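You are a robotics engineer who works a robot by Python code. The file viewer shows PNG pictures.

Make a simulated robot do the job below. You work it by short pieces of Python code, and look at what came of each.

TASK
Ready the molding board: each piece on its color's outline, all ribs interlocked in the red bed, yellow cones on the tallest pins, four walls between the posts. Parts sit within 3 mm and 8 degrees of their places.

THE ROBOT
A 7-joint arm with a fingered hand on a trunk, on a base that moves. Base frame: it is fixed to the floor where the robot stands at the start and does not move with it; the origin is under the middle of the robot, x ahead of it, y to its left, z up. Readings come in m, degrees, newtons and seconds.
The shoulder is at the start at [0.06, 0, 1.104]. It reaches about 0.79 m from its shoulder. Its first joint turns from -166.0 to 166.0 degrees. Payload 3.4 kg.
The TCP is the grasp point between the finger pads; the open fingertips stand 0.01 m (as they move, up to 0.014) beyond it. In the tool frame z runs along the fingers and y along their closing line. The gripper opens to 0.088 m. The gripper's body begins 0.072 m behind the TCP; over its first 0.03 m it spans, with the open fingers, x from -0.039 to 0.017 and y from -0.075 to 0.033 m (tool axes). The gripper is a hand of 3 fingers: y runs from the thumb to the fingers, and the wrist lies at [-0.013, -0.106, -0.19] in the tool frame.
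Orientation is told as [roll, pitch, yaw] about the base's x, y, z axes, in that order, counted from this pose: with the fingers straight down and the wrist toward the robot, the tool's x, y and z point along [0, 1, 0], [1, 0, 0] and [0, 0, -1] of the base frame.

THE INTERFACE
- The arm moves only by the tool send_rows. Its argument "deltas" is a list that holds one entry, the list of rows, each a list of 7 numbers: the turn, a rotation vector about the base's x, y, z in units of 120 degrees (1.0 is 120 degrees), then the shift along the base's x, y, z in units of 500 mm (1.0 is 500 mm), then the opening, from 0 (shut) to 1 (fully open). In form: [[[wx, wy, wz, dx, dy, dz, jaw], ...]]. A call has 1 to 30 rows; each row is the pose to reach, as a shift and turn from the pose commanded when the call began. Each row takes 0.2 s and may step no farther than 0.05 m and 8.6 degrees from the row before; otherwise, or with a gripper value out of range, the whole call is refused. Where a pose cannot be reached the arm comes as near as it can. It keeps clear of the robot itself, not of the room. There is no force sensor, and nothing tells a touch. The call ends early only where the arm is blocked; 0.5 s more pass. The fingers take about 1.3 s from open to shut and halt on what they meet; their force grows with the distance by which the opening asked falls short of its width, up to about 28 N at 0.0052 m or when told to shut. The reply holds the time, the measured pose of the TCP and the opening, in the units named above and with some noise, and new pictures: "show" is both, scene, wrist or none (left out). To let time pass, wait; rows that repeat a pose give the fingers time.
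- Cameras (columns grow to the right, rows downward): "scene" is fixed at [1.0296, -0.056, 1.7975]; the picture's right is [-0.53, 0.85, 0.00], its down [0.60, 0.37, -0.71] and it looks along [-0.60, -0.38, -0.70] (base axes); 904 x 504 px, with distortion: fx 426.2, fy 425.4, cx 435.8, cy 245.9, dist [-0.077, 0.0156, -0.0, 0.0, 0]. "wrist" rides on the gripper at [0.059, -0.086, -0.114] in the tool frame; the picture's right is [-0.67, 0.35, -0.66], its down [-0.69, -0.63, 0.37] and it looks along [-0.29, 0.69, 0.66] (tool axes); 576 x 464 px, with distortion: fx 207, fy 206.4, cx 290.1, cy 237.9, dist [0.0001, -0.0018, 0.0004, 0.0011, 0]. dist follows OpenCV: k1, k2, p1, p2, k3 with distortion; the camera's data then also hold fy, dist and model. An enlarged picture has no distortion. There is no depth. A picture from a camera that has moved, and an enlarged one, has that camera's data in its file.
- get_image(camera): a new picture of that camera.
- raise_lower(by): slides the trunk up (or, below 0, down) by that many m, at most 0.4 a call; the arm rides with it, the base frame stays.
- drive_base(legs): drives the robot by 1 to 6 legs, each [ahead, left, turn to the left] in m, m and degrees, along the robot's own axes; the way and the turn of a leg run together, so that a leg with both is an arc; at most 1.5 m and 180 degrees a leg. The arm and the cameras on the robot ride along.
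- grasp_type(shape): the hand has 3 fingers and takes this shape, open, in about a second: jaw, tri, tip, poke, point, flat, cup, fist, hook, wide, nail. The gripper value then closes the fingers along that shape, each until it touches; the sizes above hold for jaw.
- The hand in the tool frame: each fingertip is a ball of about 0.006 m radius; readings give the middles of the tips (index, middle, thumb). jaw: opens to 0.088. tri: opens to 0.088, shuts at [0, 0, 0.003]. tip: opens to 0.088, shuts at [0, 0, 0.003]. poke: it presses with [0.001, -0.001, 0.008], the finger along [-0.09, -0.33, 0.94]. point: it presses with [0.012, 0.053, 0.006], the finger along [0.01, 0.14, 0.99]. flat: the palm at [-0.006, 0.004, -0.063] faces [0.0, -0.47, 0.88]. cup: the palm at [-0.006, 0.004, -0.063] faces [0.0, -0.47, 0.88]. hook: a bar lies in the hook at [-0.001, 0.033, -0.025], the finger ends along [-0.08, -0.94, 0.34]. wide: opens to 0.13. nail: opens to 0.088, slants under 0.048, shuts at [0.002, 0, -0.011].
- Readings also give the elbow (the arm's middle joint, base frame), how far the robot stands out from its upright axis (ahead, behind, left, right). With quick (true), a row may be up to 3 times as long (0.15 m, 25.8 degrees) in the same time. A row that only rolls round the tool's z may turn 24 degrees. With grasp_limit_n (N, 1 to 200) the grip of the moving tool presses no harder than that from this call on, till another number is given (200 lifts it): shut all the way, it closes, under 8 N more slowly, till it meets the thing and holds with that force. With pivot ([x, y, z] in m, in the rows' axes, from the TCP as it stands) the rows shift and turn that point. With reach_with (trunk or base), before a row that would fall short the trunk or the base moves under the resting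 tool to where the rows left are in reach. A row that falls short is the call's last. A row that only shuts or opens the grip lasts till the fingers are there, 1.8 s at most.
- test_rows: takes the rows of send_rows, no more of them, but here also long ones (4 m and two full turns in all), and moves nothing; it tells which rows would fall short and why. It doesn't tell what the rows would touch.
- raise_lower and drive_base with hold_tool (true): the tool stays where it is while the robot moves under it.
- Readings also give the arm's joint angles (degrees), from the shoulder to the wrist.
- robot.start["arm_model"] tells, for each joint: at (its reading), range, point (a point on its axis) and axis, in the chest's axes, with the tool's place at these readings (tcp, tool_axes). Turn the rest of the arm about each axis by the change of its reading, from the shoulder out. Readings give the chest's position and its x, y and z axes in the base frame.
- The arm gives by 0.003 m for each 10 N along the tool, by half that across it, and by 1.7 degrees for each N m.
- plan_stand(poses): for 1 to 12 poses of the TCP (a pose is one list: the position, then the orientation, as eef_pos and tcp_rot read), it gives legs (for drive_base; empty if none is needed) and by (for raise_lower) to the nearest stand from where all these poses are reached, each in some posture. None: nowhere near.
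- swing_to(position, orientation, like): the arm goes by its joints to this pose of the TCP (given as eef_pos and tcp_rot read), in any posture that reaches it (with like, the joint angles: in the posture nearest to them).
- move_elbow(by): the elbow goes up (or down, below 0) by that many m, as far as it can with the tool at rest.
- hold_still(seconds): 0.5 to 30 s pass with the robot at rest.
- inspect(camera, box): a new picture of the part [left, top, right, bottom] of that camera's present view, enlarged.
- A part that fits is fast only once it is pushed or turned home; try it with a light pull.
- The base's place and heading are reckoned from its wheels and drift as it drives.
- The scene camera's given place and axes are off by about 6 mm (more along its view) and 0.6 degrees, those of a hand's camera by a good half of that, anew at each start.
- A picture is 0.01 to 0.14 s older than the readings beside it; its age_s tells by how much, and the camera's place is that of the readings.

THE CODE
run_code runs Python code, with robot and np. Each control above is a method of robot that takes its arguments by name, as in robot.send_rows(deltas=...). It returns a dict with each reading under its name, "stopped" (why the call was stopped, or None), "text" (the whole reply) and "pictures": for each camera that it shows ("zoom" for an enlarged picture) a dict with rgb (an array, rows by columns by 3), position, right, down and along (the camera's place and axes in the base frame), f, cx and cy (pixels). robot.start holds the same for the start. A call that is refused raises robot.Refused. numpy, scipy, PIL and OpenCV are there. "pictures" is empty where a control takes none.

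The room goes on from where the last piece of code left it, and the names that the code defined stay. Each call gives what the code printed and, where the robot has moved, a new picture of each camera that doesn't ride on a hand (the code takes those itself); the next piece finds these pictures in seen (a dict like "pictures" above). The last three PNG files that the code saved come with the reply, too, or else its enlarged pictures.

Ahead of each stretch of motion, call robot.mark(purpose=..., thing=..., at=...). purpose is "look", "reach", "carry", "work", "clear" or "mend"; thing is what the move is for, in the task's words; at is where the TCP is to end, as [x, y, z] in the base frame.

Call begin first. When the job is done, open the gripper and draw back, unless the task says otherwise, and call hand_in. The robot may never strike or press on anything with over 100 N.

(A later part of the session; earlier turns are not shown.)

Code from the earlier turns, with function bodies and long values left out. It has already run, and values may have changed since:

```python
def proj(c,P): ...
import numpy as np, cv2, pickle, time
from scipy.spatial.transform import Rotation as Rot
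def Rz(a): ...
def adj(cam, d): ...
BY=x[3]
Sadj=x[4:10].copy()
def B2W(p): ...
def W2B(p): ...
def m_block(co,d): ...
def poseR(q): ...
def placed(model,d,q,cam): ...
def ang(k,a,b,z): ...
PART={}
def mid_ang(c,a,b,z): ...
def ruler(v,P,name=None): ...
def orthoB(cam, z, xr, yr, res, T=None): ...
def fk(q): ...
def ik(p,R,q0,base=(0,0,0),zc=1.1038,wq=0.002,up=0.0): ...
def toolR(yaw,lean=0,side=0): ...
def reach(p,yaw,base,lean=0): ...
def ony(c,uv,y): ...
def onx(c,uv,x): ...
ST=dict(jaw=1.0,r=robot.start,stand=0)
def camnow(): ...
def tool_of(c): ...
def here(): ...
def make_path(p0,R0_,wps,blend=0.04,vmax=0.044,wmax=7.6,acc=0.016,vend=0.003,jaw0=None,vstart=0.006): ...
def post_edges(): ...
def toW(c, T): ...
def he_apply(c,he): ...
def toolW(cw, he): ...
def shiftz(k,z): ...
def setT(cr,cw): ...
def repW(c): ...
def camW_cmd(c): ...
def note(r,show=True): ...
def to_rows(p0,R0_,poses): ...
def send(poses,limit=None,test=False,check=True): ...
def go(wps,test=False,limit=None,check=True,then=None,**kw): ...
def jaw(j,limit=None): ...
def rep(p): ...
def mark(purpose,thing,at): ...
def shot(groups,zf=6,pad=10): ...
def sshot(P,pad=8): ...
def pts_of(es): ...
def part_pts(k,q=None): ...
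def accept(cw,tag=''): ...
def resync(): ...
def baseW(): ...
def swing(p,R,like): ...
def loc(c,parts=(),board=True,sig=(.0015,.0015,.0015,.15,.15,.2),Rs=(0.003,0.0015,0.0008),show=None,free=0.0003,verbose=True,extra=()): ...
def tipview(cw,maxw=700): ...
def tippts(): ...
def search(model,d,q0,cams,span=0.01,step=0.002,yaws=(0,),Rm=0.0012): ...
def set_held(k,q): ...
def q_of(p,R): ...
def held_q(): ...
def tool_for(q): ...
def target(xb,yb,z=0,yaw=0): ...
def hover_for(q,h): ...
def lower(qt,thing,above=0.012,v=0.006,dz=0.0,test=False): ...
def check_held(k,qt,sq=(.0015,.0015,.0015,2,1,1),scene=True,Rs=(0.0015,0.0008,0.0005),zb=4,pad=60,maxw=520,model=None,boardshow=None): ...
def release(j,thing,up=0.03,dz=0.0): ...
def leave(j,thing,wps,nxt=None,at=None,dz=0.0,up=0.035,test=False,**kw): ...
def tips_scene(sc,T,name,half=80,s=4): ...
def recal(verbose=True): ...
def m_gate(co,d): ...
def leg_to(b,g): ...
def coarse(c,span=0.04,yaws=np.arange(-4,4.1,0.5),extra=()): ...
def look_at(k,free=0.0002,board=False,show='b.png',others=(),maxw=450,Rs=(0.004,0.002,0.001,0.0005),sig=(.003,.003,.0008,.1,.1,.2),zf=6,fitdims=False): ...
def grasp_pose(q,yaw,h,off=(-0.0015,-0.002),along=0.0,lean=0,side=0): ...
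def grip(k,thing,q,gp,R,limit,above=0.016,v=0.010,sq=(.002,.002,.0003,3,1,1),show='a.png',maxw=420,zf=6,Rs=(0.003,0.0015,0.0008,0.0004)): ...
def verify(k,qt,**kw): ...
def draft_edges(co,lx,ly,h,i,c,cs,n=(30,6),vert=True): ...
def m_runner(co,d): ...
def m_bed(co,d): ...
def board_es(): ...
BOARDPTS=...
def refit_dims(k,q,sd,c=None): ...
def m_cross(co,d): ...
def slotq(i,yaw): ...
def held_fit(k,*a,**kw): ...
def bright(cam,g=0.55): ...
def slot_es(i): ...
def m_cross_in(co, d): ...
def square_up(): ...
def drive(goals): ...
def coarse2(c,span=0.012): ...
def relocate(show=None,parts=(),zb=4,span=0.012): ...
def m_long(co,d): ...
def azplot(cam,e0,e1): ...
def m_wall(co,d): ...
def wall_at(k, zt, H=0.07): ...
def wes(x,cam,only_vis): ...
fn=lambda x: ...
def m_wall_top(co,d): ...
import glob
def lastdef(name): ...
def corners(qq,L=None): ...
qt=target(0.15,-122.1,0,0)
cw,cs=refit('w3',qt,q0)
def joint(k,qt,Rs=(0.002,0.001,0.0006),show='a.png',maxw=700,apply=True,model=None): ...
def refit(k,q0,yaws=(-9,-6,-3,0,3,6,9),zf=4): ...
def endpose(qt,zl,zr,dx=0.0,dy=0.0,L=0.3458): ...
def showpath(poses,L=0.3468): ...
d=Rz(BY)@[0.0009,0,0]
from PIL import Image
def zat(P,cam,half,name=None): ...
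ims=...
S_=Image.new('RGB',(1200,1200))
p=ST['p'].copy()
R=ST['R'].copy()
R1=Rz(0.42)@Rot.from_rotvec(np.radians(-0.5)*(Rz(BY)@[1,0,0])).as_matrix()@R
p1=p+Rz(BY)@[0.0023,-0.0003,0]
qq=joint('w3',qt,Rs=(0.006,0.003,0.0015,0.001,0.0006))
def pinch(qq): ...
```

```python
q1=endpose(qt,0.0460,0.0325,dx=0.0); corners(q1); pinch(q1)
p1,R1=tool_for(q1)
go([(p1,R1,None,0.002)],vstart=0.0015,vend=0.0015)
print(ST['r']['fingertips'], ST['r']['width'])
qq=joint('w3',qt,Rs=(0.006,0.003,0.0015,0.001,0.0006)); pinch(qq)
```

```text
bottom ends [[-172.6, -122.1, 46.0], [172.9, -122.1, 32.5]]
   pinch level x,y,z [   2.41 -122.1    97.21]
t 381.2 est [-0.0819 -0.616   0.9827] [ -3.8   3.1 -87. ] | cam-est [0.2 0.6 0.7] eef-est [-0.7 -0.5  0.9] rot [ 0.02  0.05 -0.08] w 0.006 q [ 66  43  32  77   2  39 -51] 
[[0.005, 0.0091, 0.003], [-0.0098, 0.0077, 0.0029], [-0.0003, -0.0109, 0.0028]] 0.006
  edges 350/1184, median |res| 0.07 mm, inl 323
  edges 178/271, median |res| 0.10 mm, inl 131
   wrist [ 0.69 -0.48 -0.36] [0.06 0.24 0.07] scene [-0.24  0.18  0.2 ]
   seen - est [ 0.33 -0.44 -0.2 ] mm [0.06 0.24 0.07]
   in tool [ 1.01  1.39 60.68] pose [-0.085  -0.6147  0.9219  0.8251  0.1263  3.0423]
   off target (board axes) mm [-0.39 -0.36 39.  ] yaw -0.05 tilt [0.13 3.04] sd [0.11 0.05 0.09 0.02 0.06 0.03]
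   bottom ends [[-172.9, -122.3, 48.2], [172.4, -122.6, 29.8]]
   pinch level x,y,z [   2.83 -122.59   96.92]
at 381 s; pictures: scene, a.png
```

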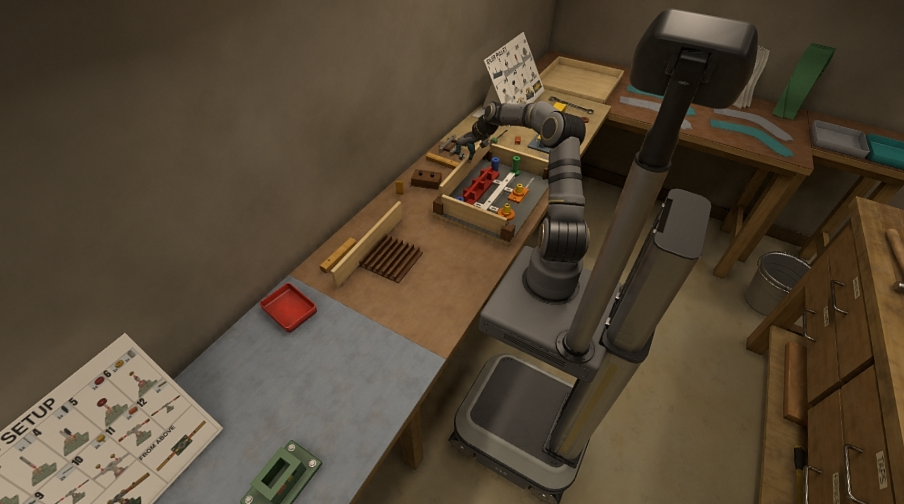

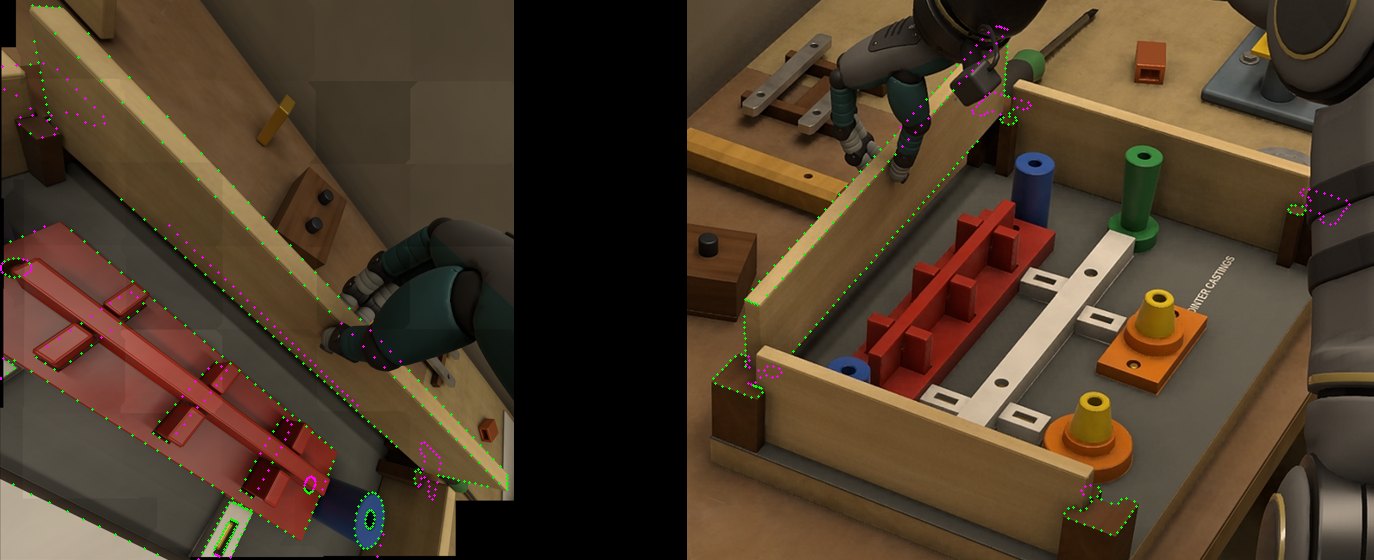

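```python
qa=endpose(qt,0.0410,0.0295,dx=0.00005,dy=0.0)
qb=endpose(qt,0.0290,0.0285,dx=0.0,dy=0.0001)
wps=[(*tool_for(qa),None,0.003),(*tool_for(qb),None,0.004)]
showpath(make_path(ST['p'],ST['R'],wps,blend=0.0005,vstart=0.0015,vend=0.002))
mark('carry','wall',tool_for(qt)[0])
go(wps,blend=0.0005,vstart=0.0015,vend=0.002)
print(ST['r']['fingertips'], ST['r']['width'])
qq=joint('w3',qt,Rs=(0.006,0.003,0.0015,0.001,0.0006)); pinch(qq)
```

```text
[[-173.3, -122.2, 44.5], [173.1, -122.4, 29.1]]
[[-173.2, -122.1, 41.3], [173.4, -122.2, 28.9]]
[[-173.2, -122.1, 37.2], [173.5, -122.1, 28.6]]
[[-173.2, -122.0, 32.7], [173.5, -122.0, 28.2]]
[[-173.3, -122.0, 28.4], [173.5, -122.0, 27.9]]
t 382.6 est [-0.0843 -0.6159  0.9724] [ -1.1   2.9 -86.8] | cam-est [0.2 1.1 1.2] eef-est [0.2 0.6 1.8] rot [-0.13 -0.03 -0.08] w 0.0061 q [ 67  46  33  74   3  41 -53] 
[[0.005, 0.0091, 0.003], [-0.0098, 0.0077, 0.0029], [-0.0003, -0.0109, 0.0028]] 0.0061
  edges 348/1184, median |res| 0.07 mm, inl 321
  edges 174/271, median |res| 0.10 mm, inl 152
   wrist [0.09 0.73 0.81] [-0.14  0.08 -0.04] scene [-0.2   0.23  0.28]
   seen - est [-0.13  0.49  1.1 ] mm [-0.14  0.08 -0.04]
   in tool [ 0.45  1.76 60.6 ] pose [-0.0853 -0.6143  0.9129  0.7552 -0.6068  0.6489]
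   off target (board axes) mm [-0.75  0.04 29.92] yaw -0.12 tilt [-0.61  0.65] sd [0.1  0.05 0.08 0.02 0.05 0.02]
   bottom ends [[-173.5, -121.7, 31.9], [172.3, -122.4, 28.0]]
   pinch level x,y,z [   0.06 -121.45   87.92]
at 383 s; pictures: scene, a.png
```

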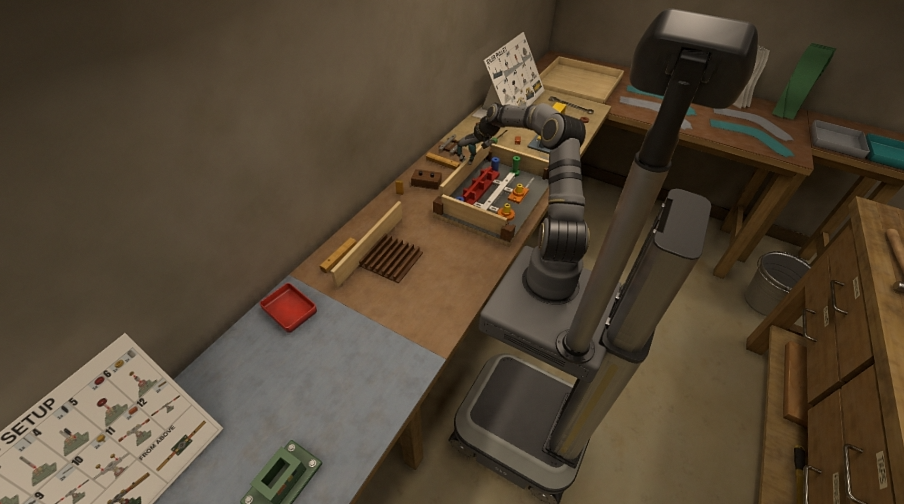

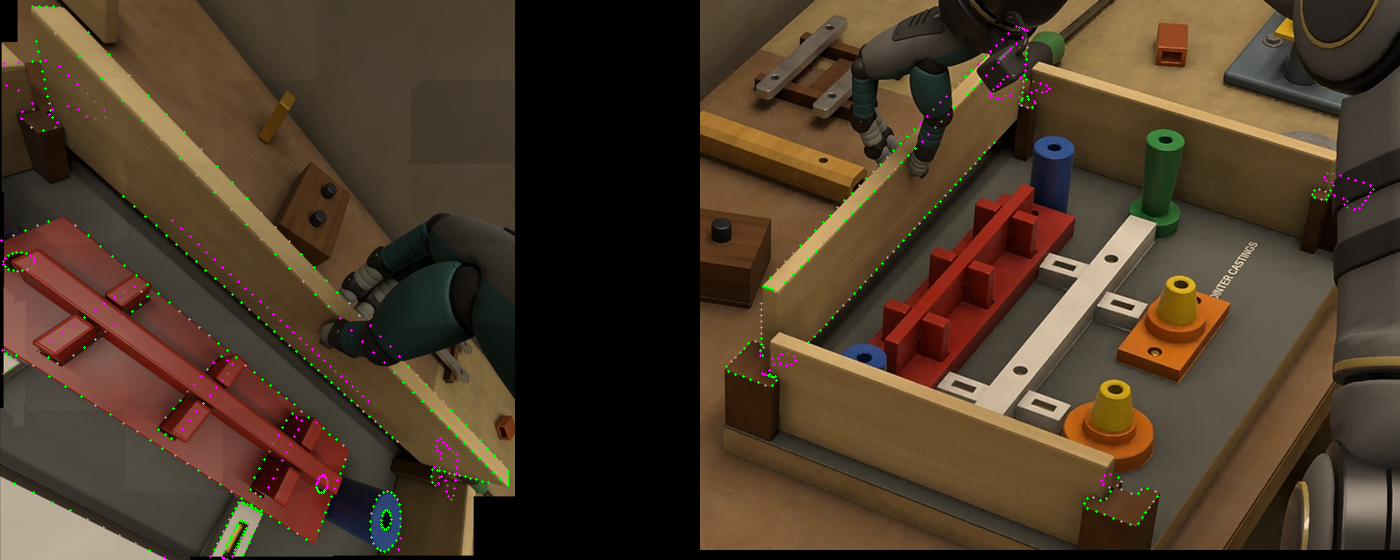

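```python
qa=endpose(qt,0.0288,0.0280,dx=0.0002,dy=0.0)
qb=endpose(qt,0.0150,0.0150,dx=0.0001,dy=0.0)
wps=[(*tool_for(qa),None,0.002),(*tool_for(qb),None,0.005)]
go(wps,blend=0.0005,vstart=0.0015,vend=0.003)
print(ST['r']['fingertips'], ST['r']['width'])
qq=joint('w3',qt,Rs=(0.006,0.003,0.0015,0.001,0.0006)); pinch(qq)
```

```text
t 384.2 est [-0.0843 -0.616   0.9585] [ -0.5   3.3 -86.7] | cam-est [-1.3  0.4  0.3] eef-est [-1.2  1.6  0.8] rot [-0.19 -0.37 -0.25] w 0.006 q [ 67  49  32  73   3  40 -53] 
[[0.005, 0.0091, 0.003], [-0.0098, 0.0077, 0.0029], [-0.0013, -0.011, 0.0028]] 0.006
  edges 308/1184, median |res| 0.08 mm, inl 286
  edges 174/271, median |res| 0.09 mm, inl 145
   wrist [-2.37  0.36  0.16] [-0.22 -0.27 -0.21] scene [-0.17  0.28  0.32]
   seen - est [-2.13  0.11  0.22] mm [-0.22 -0.27 -0.21]
   in tool [ 2.81  1.73 60.25] pose [-0.084  -0.6143  0.8985  0.7749 -0.0687 -3.8198]
   off target (board axes) mm [ 0.61  0.02 15.55] yaw -0.10 tilt [-0.07 -3.82] sd [0.11 0.05 0.09 0.02 0.05 0.03]
   bottom ends [[-171.7, -121.8, 4.0], [173.3, -122.4, 27.1]]
   pinch level x,y,z [  -3.1  -122.     73.42]
at 384 s; pictures: scene, a.png
```

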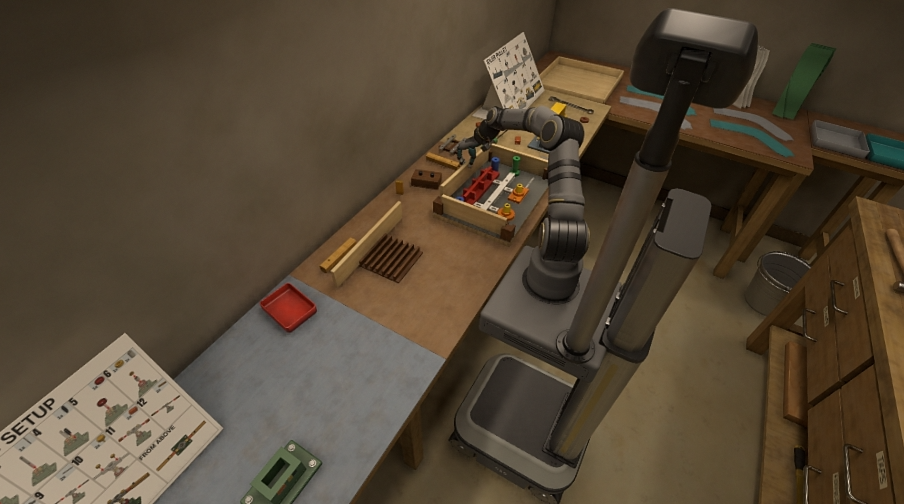

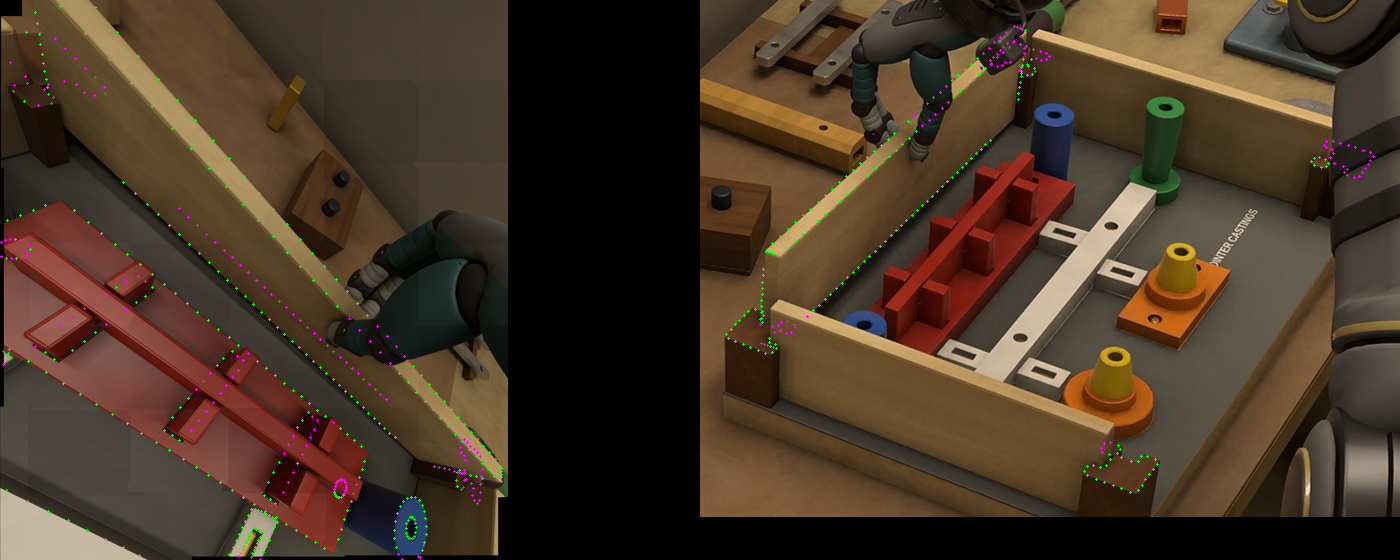

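```python
pA,RA=ST['p'].copy(),ST['R'].copy()
# take the arm's give back out: rows count from the commanded pose
ST['p']=pA+np.array([0.0020,0,0]); ST['R']=Rot.from_rotvec(np.radians([0.1,0.27,0.1])).as_matrix()@RA
ST['hp']=ST['hp']+[0.0005,0,0]
def bypinch(zl,zr,px,dy=0.0):
    q=endpose(qt,zl,zr,dy=dy); x=W2B(q[:3]+poseR(q)@[0,0,0.058])[0]; q[:3]+=Rz(BY)@[px-x,0,0]; return q
qa=bypinch(0.0135,0.0262,-0.0024); qb=bypinch(0.0125,0.0125,-0.0013)
for q_ in (qa,qb): corners(q_); pinch(q_)
wps=[(*tool_for(qa),None,0.003),(*tool_for(qb),None,0.003)]
mark('mend','wall',tool_for(qb)[0])
go(wps,blend=0.0005,vstart=0.002,vend=0.002)
print(ST['r']['fingertips'], ST['r']['width'])
qq=joint('w3',qt,Rs=(0.008,0.004,0.002,0.001,0.0006)); pinch(qq)
```

```text
bottom ends [[-173.0, -122.1, 13.5], [172.5, -122.1, 26.2]]
   pinch level x,y,z [  -2.4  -122.1    77.81]
   bottom ends [[-174.2, -122.1, 12.5], [171.6, -122.1, 12.5]]
   pinch level x,y,z [  -1.3 -122.1   70.5]
t 385.9 est [-0.0849 -0.616   0.9558] [ -4.1   3.3 -87. ] | cam-est [-1.6  1.1  1.8] eef-est [-0.4  1.6  3. ] rot [ 0.03 -0.33 -0.26] w 0.0061 q [ 66  46  31  76   1  36 -53] 
[[0.0047, 0.0082, 0.003], [-0.0098, 0.0077, 0.0029], [-0.0013, -0.011, 0.0028]] 0.0061
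  edges 320/1184, median |res| 0.08 mm, inl 298
  edges 180/271, median |res| 0.08 mm, inl 146
   wrist [-1.88 -0.    2.68] [-0.07 -0.42 -0.19] scene [-0.18  0.29  0.32]
   seen - est [-1.32  0.05  2.34] mm [-0.07 -0.42 -0.19]
   in tool [ 6.2   1.82 59.5 ] pose [-0.0839 -0.6143  0.8983  0.7908 -0.0553 -3.7608]
   off target (board axes) mm [ 0.62 -0.04 15.39] yaw -0.08 tilt [-0.06 -3.76] sd [0.1  0.05 0.09 0.02 0.05 0.03]
   bottom ends [[-171.7, -121.9, 4.0], [173.3, -122.4, 26.7]]
   pinch level x,y,z [  -3.04 -122.08   73.26]
at 386 s; pictures: scene, a.png
```

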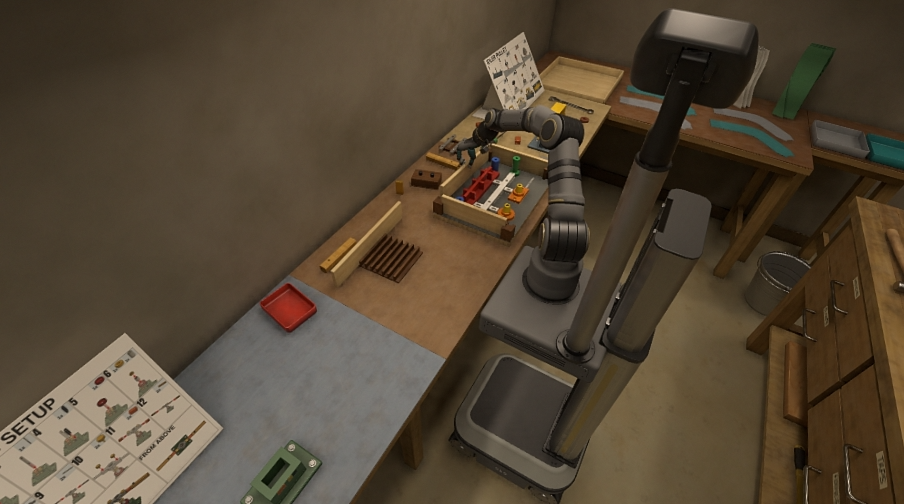

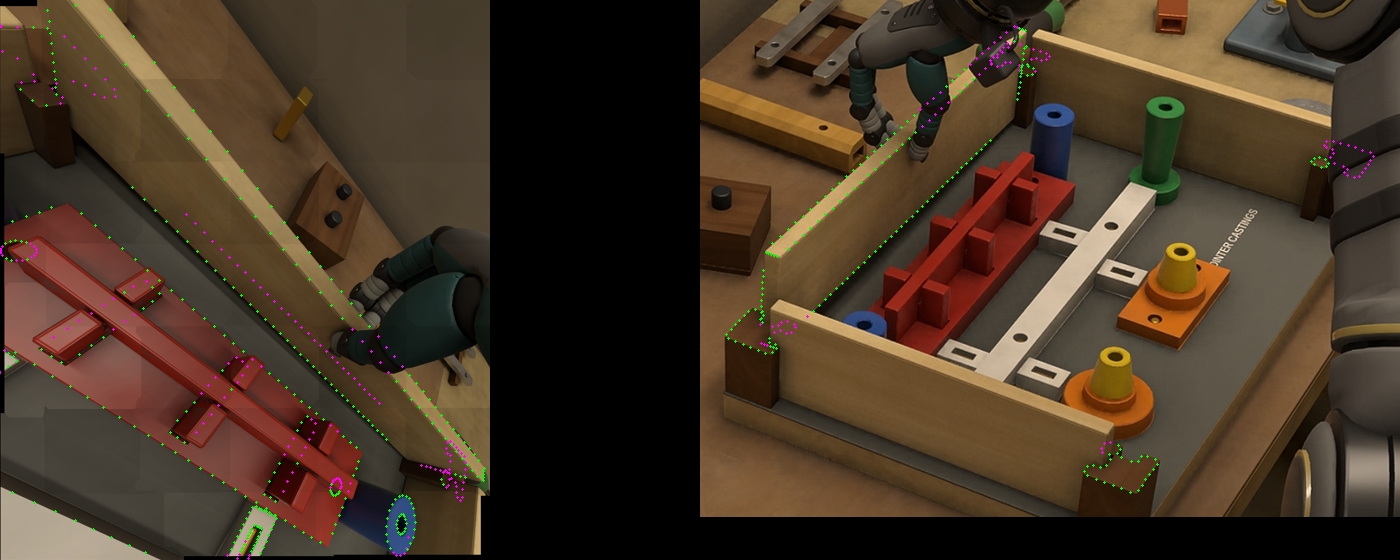

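```python
for k,P in PART.items():
    if P.get('done'): print(k,np.round(W2B(P['q'][:3])*1000,1),np.round(np.array(P['d'])*1000,1))
print(ST['p'],np.round(W2B(ST['p'])*1000,1), ST['r']['width'], ST['jaw'])
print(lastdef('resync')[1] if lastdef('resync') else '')
```

```text
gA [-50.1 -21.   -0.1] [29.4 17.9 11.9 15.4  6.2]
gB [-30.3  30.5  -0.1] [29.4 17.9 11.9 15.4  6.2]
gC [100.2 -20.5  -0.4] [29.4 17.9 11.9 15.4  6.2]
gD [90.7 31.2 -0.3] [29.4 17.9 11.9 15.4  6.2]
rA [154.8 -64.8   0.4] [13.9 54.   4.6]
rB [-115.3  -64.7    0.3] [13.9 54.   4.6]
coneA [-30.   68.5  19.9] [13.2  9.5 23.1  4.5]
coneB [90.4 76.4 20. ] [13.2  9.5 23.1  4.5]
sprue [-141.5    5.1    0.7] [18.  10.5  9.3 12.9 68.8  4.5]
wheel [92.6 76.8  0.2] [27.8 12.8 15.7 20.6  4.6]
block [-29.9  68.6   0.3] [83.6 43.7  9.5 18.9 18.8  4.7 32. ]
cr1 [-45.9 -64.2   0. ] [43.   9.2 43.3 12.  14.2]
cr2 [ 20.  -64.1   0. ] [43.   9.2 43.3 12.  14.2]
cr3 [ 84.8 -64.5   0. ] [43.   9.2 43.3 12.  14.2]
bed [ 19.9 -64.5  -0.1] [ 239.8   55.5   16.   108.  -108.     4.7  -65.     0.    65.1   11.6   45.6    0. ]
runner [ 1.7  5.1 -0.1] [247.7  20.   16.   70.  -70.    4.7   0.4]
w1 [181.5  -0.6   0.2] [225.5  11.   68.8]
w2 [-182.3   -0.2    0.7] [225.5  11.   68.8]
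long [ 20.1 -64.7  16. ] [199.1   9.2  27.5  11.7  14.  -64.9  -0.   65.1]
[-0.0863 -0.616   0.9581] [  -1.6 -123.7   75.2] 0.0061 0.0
at 386 s; pictures: none, as the robot has not moved
```

```python
qw=qq.copy(); PART['w3']['q6']=qw
pA,RA=ST['p'].copy(),ST['R'].copy()
ST['p']=pA+np.array([0.0013,0,-0.0022]); ST['R']=Rot.from_rotvec(np.radians([0.05,0.35,0.15])).as_matrix()@RA
R=toolR(BY-90)
gp=qw[:3]+poseR(qw)@[0.134,0,0.0605]-R@[-0.001,-0.0005,0]
print(np.round(W2B(gp)*1000,1))
poses=[(pA,ST['R'],0.0),(pA,ST['R'],0.25)]+make_path(pA,ST['R'],[(gp,R,0.25,0.03)],jaw0=0.25,vstart=0.006,vend=0.004)
mark('mend','wall',gp)
send(poses)
PART['w3']['q']=qw[:4].copy()
c=shot([(BOARDPTS,4),part_pts('w3',qw)]); cs=sshot(np.vstack([part_pts('w3',qw),BOARDPTS]),12)
ST['hp']=ST['R'].T@(qw[:3]-ST['p']); ST['hR']=ST['R'].T@poseR(qw)
qq=joint('w3',qt,Rs=(0.004,0.002,0.001,0.0006)); pinch(qq)
print(ST['r']['fingertips'], ST['r']['width'], np.round(W2B(ST['p'])*1000,1))
```

```text
[ 131.5 -122.8   84.5]
t 388.9 est [ 0.0468 -0.613   0.9675] [  0.    0.  -89.1] | cam-est [ 0.5  1.1 -2.1] eef-est [-0.4  0.3 -1.6] rot [ 0.05 -0.03 -0.28] w 0.0205 q [ 66  30  38 105  10  20 -45] 
  edges 303/1189, median |res| 0.06 mm, inl 277
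  edges 144/271, median |res| 0.08 mm, inl 120
   wrist [ 1.46 -0.43 -1.74] [ 0.05  0.05 -0.28] scene [-0.52 -0.02 -0.11]
   seen - est [ 0.95 -0.05 -1.77] mm [ 0.05  0.05 -0.28]
   in tool [-130.94   -0.28   66.94] pose [-0.0833 -0.614   0.8989  0.7342 -0.2378 -3.7163]
   off target (board axes) mm [ 1.32  0.25 15.95] yaw -0.14 tilt [-0.24 -3.72] sd [0.11 0.08 0.12 0.03 0.06 0.03]
   bottom ends [[-171.0, -121.4, 4.7], [174.0, -122.3, 27.2]]
   pinch level x,y,z [  -2.29 -121.6    73.83]
[[0.0047, 0.0184, 0.0035], [-0.0096, 0.0164, 0.0028], [0.0006, -0.0179, 0.0028]] 0.0205 [ 132.5 -122.8   82.8]
at 389 s; pictures: scene, a.png
```

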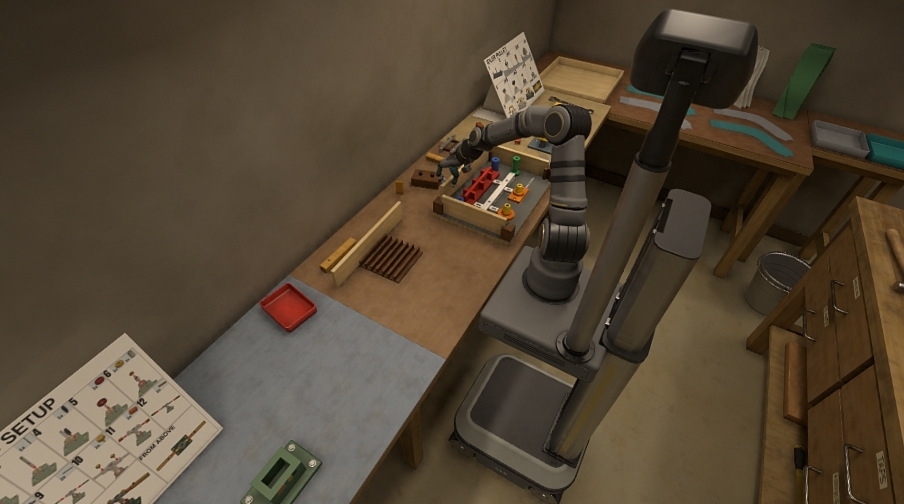

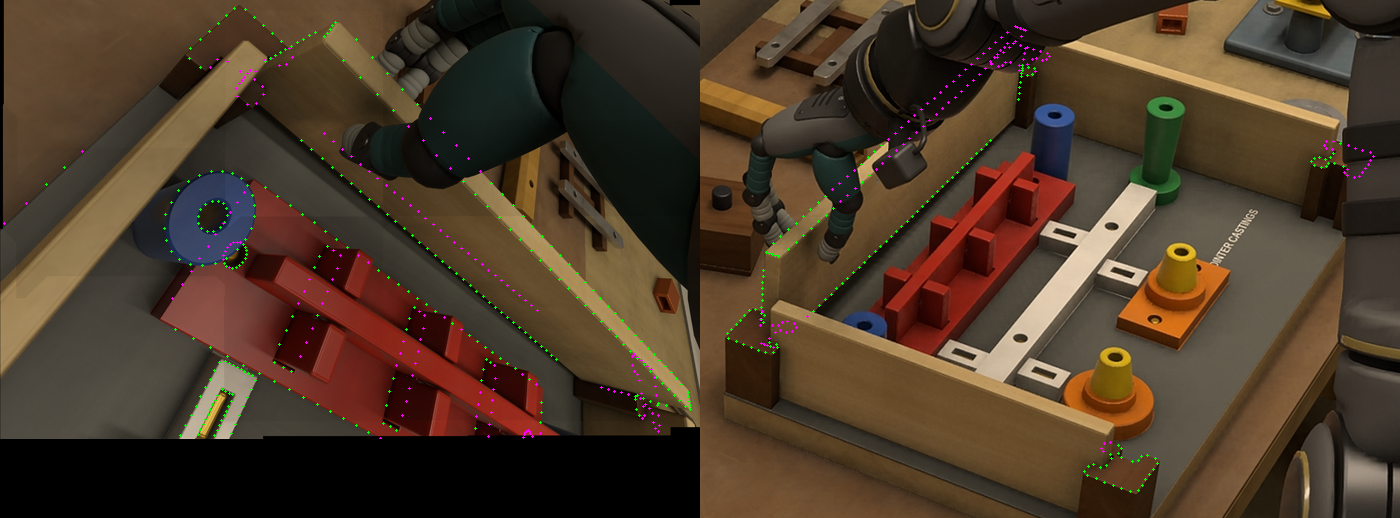

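```python
p0,R0w=ST['p'].copy(),ST['R'].copy()
qe=endpose(qt,0.0003,0.0003,dx=0.0001)
pe,Re=tool_for(qe); print(np.round(W2B(pe)*1000,1))
f=0.42
p1=p0+f*(pe-p0); R1=Rot.from_rotvec(f*Rot.from_matrix(Re@R0w.T).as_rotvec()).as_matrix()@R0w
mark('work','wall',pe)
poses=[(p0,R0w,0.0)]+make_path(p0,R0w,[(p1,R1,0.0,0.003)],jaw0=0.0,vstart=0.002,vend=0.002)
send(poses,limit=15)
ST['hp_old']=ST['hp'].copy()
qq=joint('w3',qt,Rs=(0.008,0.004,0.002,0.001,0.0006)); pinch(qq)
print(ST['r']['fingertips'], ST['r']['width'], np.round(W2B(ST['p'])*1000,1))
```

```text
[ 135.3 -123.    58.5]
t 390.8 est [ 0.0489 -0.6131  0.9555] [ -1.6   0.1 -89.3] | cam-est [-0.1 -0.1  5.9] eef-est [-1.3 -0.3  6.4] rot [-0.28 -0.04  0.31] w 0.0046 q [ 64  29  37 106   9  18 -44] 
  edges 289/1189, median |res| 0.06 mm, inl 268
  edges 139/271, median |res| 0.07 mm, inl 113
   wrist [-0.38 -0.24  6.66] [-0.16  0.02  0.27] scene [-0.44  0.01 -0.04]
   seen - est [-0.01 -0.83  6.92] mm [-0.16  0.02  0.27]
   in tool [-130.29   -1.87   67.34] pose [-0.0832 -0.6142  0.8988  0.7833 -0.63   -3.6762]
   off target (board axes) mm [ 1.33  0.11 15.88] yaw -0.09 tilt [-0.63 -3.68] sd [0.12 0.08 0.12 0.03 0.06 0.04]
   bottom ends [[-171.0, -121.7, 4.8], [174.0, -122.3, 27.0]]
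   pinch level x,y,z [  -2.24 -121.35   73.76]
[[0.0028, 0.0077, 0.0034], [-0.0088, 0.0093, 0.0034], [-0.0007, -0.0106, 0.0035]] 0.0046 [ 133.6 -123.7   79.5]
at 391 s; pictures: scene, a.png
```

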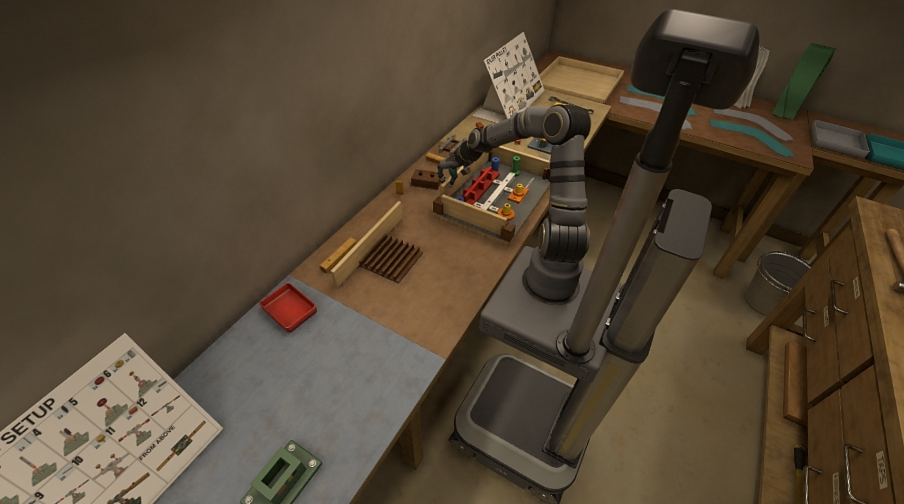

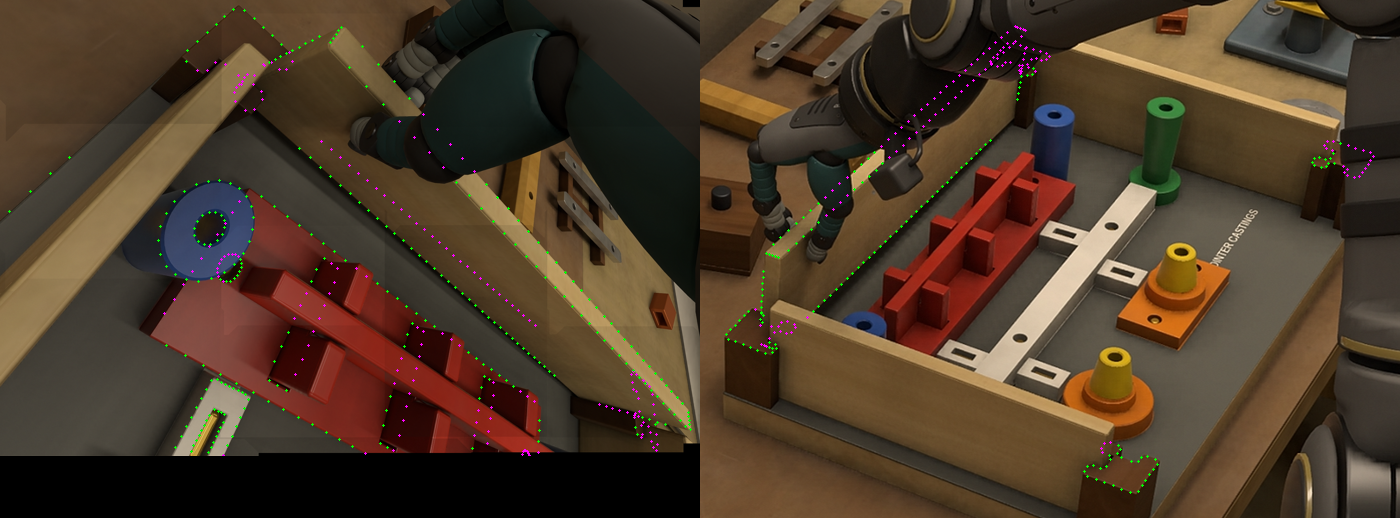

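```python
import os
fs=sorted(glob.glob('*_zoom.png'),key=lambda f:int(f.split('_')[0])); print(len(fs),fs[:3],fs[-3:])
def gam(a,g=0.45): return (255*(np.asarray(a)/255.)**g).astype(np.uint8)
# earlier wrist mosaic, from the hover before the wall was lowered
c=cw
print(c.keys() if isinstance(c,dict) else type(c))
def crop(c,P,half,size=600,g=0.5):
    uv=proj(c,np.array([P]))[0]; im=c['rgb']; x,y=int(uv[0]),int(uv[1])
    return Image.fromarray(gam(im[max(y-half,0):y+half,max(x-half,0):x+half],g)).resize((size,size),Image.BICUBIC)
ims=[crop(ST['cams'][0],B2W([0.170,-0.122,0.022]),150), zat(B2W([0.160,-0.120,0.012]),'wrist',230), zat(B2W([-0.168,-0.120,0.025]),'wrist',130), zat(B2W([-0.168,-0.120,0.025]),'scene',80)]
S_=Image.new('RGB',(1200,1200))
for i,im in enumerate(ims): S_.paste(im,((i%2)*600,(i//2)*600))
S_.save('c.png')
```

```text
0 [] []
dict_keys(['rgb', 'mask', 'f', 'cx', 'cy', 'position', 'right', 'down', 'along', 'full', 'rep', 'stand', 'tips', 'width', 'log'])
at 391 s; pictures: c.png
```

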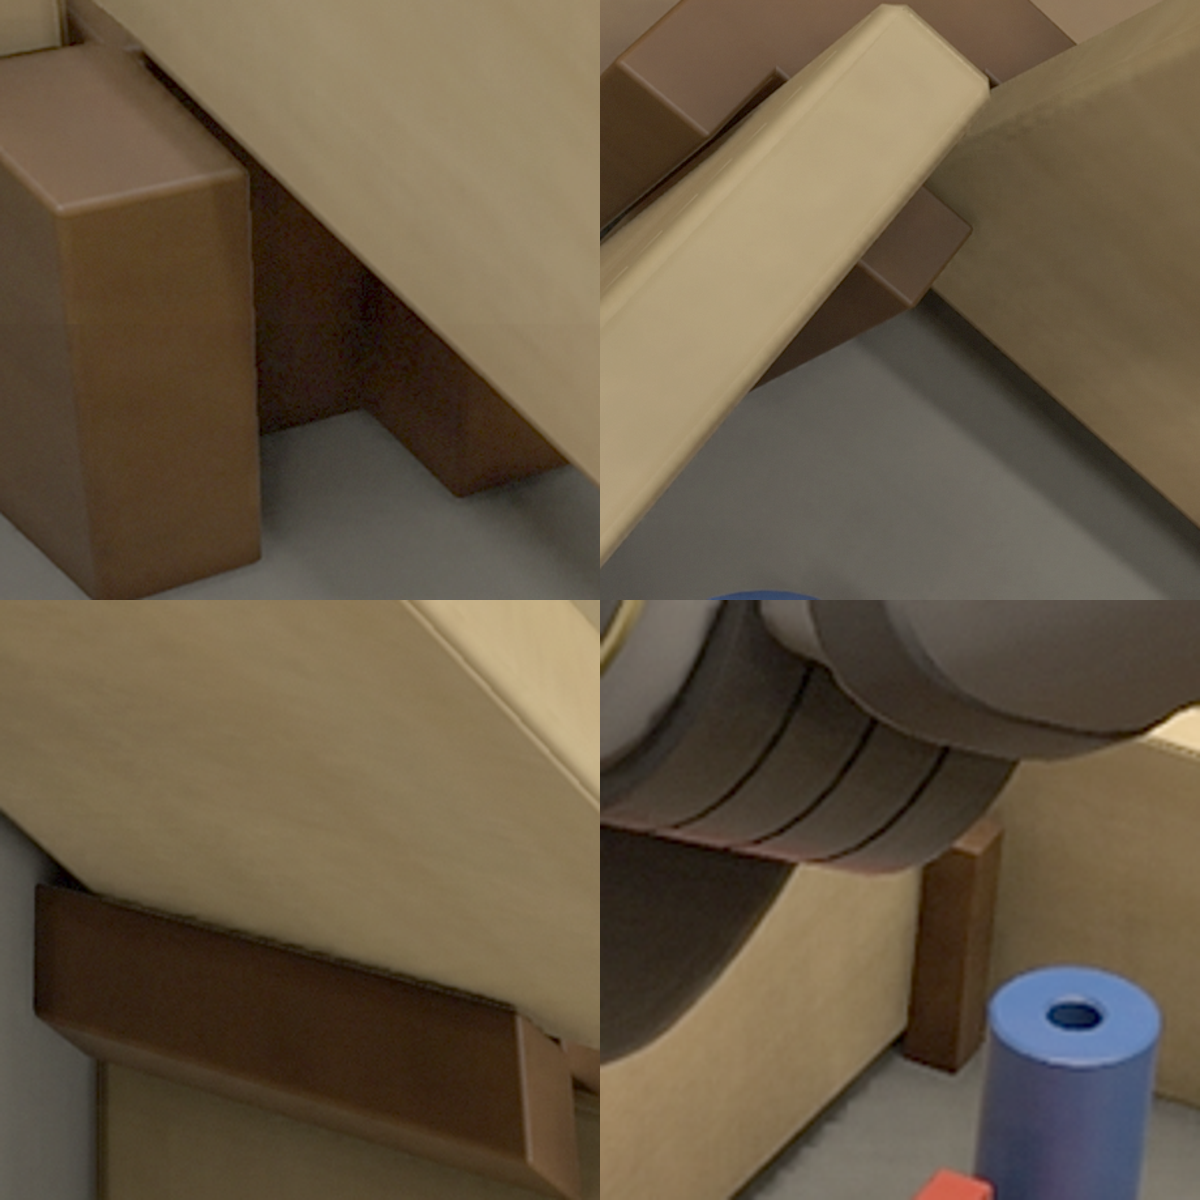

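```python
pA,RA=ST['p'].copy(),ST['R'].copy()
ex,ey=Rz(BY)@[1,0,0],Rz(BY)@[0,1,0]
seq=[(-0.0015,0.002),(-0.003,0.0028),(-0.003,0.0028),(-0.003,-0.0015),(-0.003,-0.0015),(-0.003,0.0028),(-0.003,0.0028),(-0.003,-0.0015),(-0.003,-0.0015),(-0.003,0.0006)]
poses=[(pA+a*ex+b*ey,RA,0.0) for a,b in seq]
mark('work','wall',pe)
send(poses)
ST['hp']=ST['R'].T@(qq[:3]-ST['p']); ST['hR']=ST['R'].T@poseR(qq)
qq=joint('w3',qt,Rs=(0.008,0.004,0.002,0.001,0.0006)); pinch(qq)
print(ST['r']['fingertips'], ST['r']['width'], np.round(W2B(ST['p'])*1000,1))
```

```text
t 393.0 est [ 0.0459 -0.6133  0.9624] [ -1.6  -0.  -89.1] | cam-est [ 0.2  0.7 -1.4] eef-est [ 0.9  1.1 -1.2] rot [ 0.04 -0.16  0.05] w 0.0055 q [ 64  30  37 106   8  19 -44] 
  edges 292/1189, median |res| 0.07 mm, inl 267
  edges 134/271, median |res| 0.08 mm, inl 109
   wrist [ 1.32 -0.48 -0.96] [ 0.04 -0.02 -0.02] scene [-0.52 -0.03 -0.12]
   seen - est [ 1.34 -0.4  -1.04] mm [ 0.04 -0.02 -0.02]
   in tool [-128.68   -1.58   66.14] pose [-0.0832 -0.6142  0.8989  0.7979 -0.6936 -3.6532]
   off target (board axes) mm [ 1.33  0.09 15.95] yaw -0.08 tilt [-0.69 -3.65] sd [0.12 0.08 0.12 0.03 0.06 0.04]
   bottom ends [[-171.0, -121.8, 4.9], [174.0, -122.2, 27.0]]
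   pinch level x,y,z [  -2.21 -121.3    73.83]
[[0.0056, 0.0073, 0.0043], [-0.0101, 0.0086, 0.0032], [0.0, -0.0105, 0.0029]] 0.0055 [ 132.  -123.5   78.5]
at 393 s; pictures: scene, a.png
```

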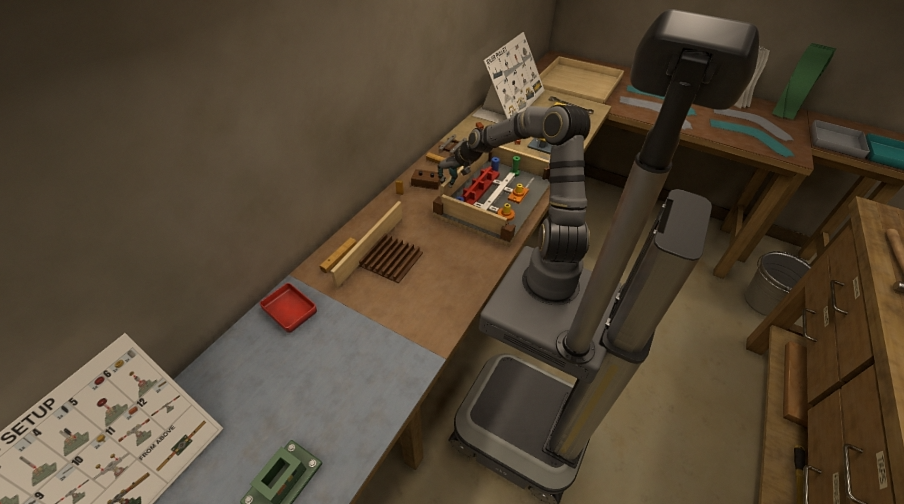

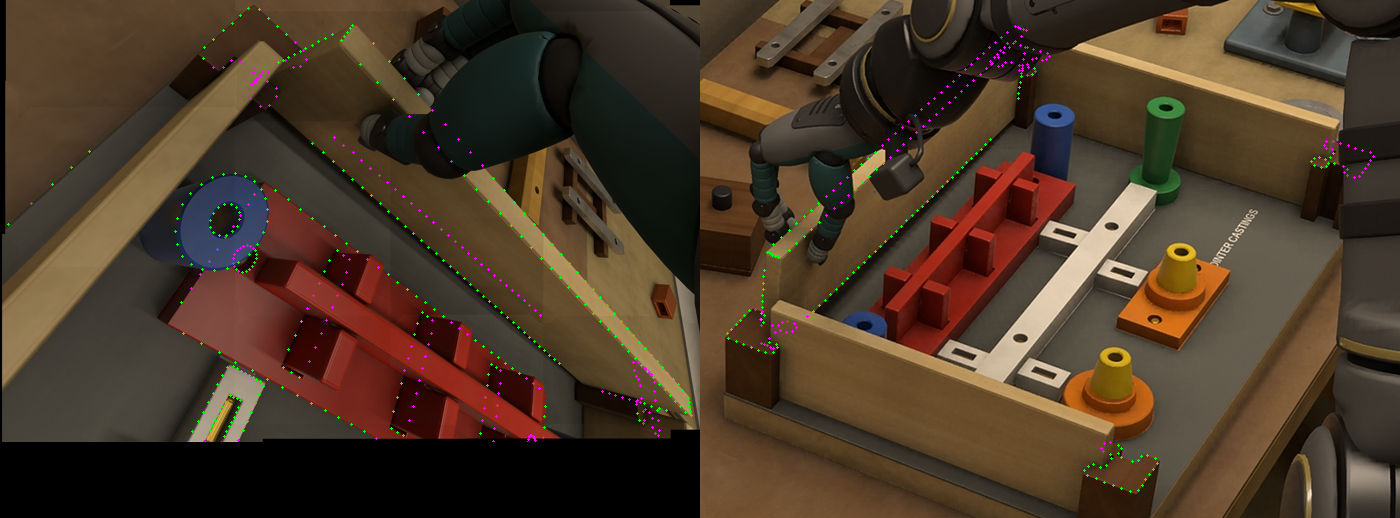

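```python
pA,RA=ST['p'].copy(),ST['R'].copy()
seq=[(0,0),(0,0),(0.0003,-0.002),(0.0006,-0.004),(0.0009,-0.006),(0.001,-0.0072),(0.001,-0.0072),(0.001,-0.0072)]
poses=[(pA+a*ex+[0,0,b],RA,0.0) for a,b in seq]
mark('work','wall',pe)
send(poses,limit=200)
print(np.round(ST['p']-pA,4))
ST['p']=ST['p']+[0,0,0.004]
ST['hp']=ST['R'].T@(qq[:3]-[0,0,0.002]-ST['p']); ST['hR']=ST['R'].T@poseR(qq)
print(ST['r']['text'][:600])
```

```text
t 394.9 est [ 0.0483 -0.6137  0.9542] [ -1.6   0.  -89.1] | cam-est [-2.1  0.4  4.7] eef-est [-2.5  0.9  6.1] rot [-0.38  0.06 -0.1 ] w 0.0051 q [ 64  30  37 106   8  18 -45] 
[ 0.001   0.     -0.0072]
time_s: 394.9
eef_pos: [0.0513, -0.6362, 0.9593]
tcp_rot: [-1.7, -0.2, -88.6]
width: 0.0051
shape: jaw
fingertips: [[0.0066, 0.0086, 0.0037], [-0.008, 0.008, 0.0028], [0.0011, -0.0101, 0.0021]]
joint angles: [64.5, 30.1, 36.8, 105.7, 8.4, 17.9, -44.7]
elbow: [0.1248, -0.281, 1.3158]
joints allow a turn about the tool's z of: [170.0, -110.0]
trunk travel left (down, up): [-0.578, 0.012]
robot x, y, heading: [0.2513, -0.1335, -89.1]
stands out: [0.54, 0.267, 0.28, 0.272]
chest position: [0.2548, -0.1322, 1.1041]
chest axes: [[0.0207, -0.9998, 0.0017], [0.9998, 0.0207, -0.0007], [0.0007, 0.0017,
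at 395 s; pictures: scene
```

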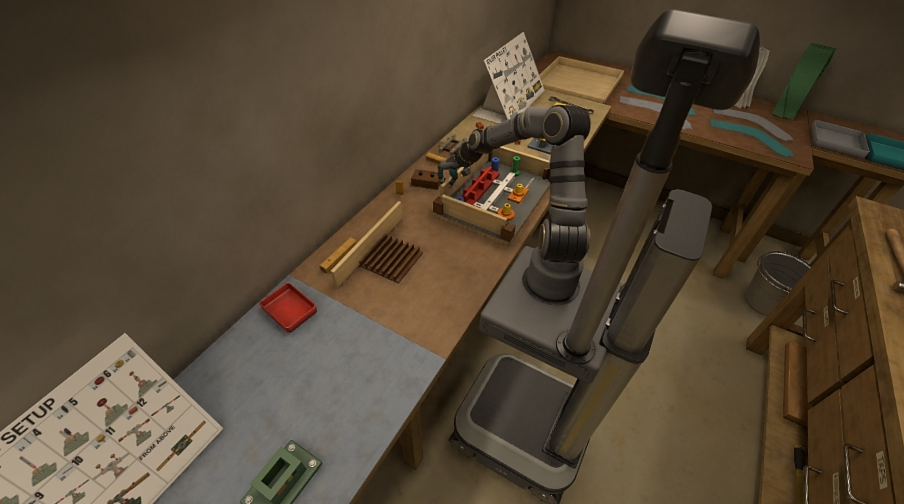

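```python
ST['p']=ST['p']+[-0.002,0,0.0015]
ST['hp']=ST['R'].T@(qq[:3]-ST['p']); ST['hR']=ST['R'].T@poseR(qq)
qq=joint('w3',qt,Rs=(0.006,0.003,0.0015,0.001,0.0006)); pinch(qq)
print(ST['r']['fingertips'], ST['r']['width'], np.round(W2B(ST['p'])*1000,1))
print(ST['r']['text'])
```

```text
edges 289/1189, median |res| 0.07 mm, inl 261
  edges 131/271, median |res| 0.07 mm, inl 110
   wrist [ 1.13  0.17 -1.34] [-0.17  0.16 -0.01] scene [-0.48 -0.01 -0.06]
   seen - est [ 0.8  -0.14 -0.92] mm [-0.17  0.16 -0.01]
   in tool [-128.22   -1.94   63.82] pose [-0.0831 -0.6141  0.8989  0.7889 -0.5296 -3.6724]
   off target (board axes) mm [ 1.48  0.18 15.99] yaw -0.08 tilt [-0.53 -3.67] sd [0.13 0.08 0.12 0.03 0.06 0.04]
   bottom ends [[-170.9, -121.7, 4.9], [174.1, -122.2, 27.1]]
   pinch level x,y,z [  -2.09 -121.38   73.87]
[[0.0066, 0.0086, 0.0037], [-0.008, 0.008, 0.0028], [0.0011, -0.0101, 0.0021]] 0.0051 [ 131.8 -123.7   75.8]
time_s: 394.9
eef_pos: [0.0513, -0.6362, 0.9593]
tcp_rot: [-1.7, -0.2, -88.6]
width: 0.0051
shape: jaw
fingertips: [[0.0066, 0.0086, 0.0037], [-0.008, 0.008, 0.0028], [0.0011, -0.0101, 0.0021]]
joint angles: [64.5, 30.1, 36.8, 105.7, 8.4, 17.9, -44.7]
elbow: [0.1248, -0.281, 1.3158]
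joints allow a turn about the tool's z of: [170.0, -110.0]
trunk travel left (down, up): [-0.578, 0.012]
robot x, y, heading: [0.2513, -0.1335, -89.1]
stands out: [0.54, 0.267, 0.28, 0.272]
chest position: [0.2548, -0.1322, 1.1041]
chest axes: [[0.0207, -0.9998, 0.0017], [0.9998, 0.0207, -0.0007], [0.0007, 0.0017, 1.0]]
at 395 s; pictures: a.png
```

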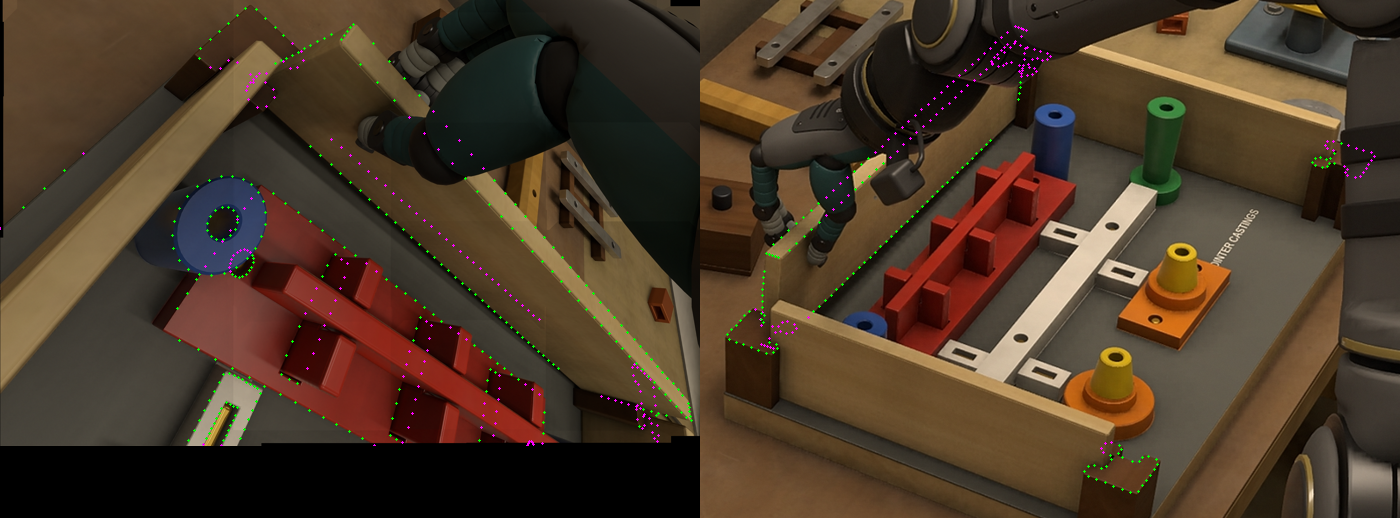

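```python
from PIL import ImageDraw
def crop2(c,P,half,segs,size=700,g=0.45):
    uv=proj(c,np.array([P]))[0]; im=c['rgb']; x0,y0=max(int(uv[0])-half,0),max(int(uv[1])-half,0)
    I=Image.fromarray(gam(im[y0:y0+2*half,x0:x0+2*half],g)).resize((size,size),Image.BICUBIC); d=ImageDraw.Draw(I); s=size/(2*half)
    for pt in segs:
        u=(proj(c,np.array([B2W(np.array(pt)/1000)]))[0]-[x0,y0]+0.5)*s; d.ellipse([u[0]-2,u[1]-2,u[0]+2,u[1]+2],fill=(0,255,0))
    return I
def slotpts(sx,sy): return [(sx*x,sy*y,z) for x,y in ((165.3,115.3),(174.2,115.3),(174.2,128.7),(165.3,128.7),(165.3,105.3),(165.3,138.7)) for z in (0,26,45)]
ims=[crop2(cw,B2W([0.170,-0.122,0.022]),130,slotpts(1,-1)),crop2(ST['cams'][0],B2W([0.170,-0.122,0.022]),130,slotpts(1,-1))]
S_=Image.new('RGB',(1400,700))
for i,im in enumerate(ims): S_.paste(im,(i*700,0))
S_.save('c.png')
```

```text
at 395 s; pictures: c.png
```

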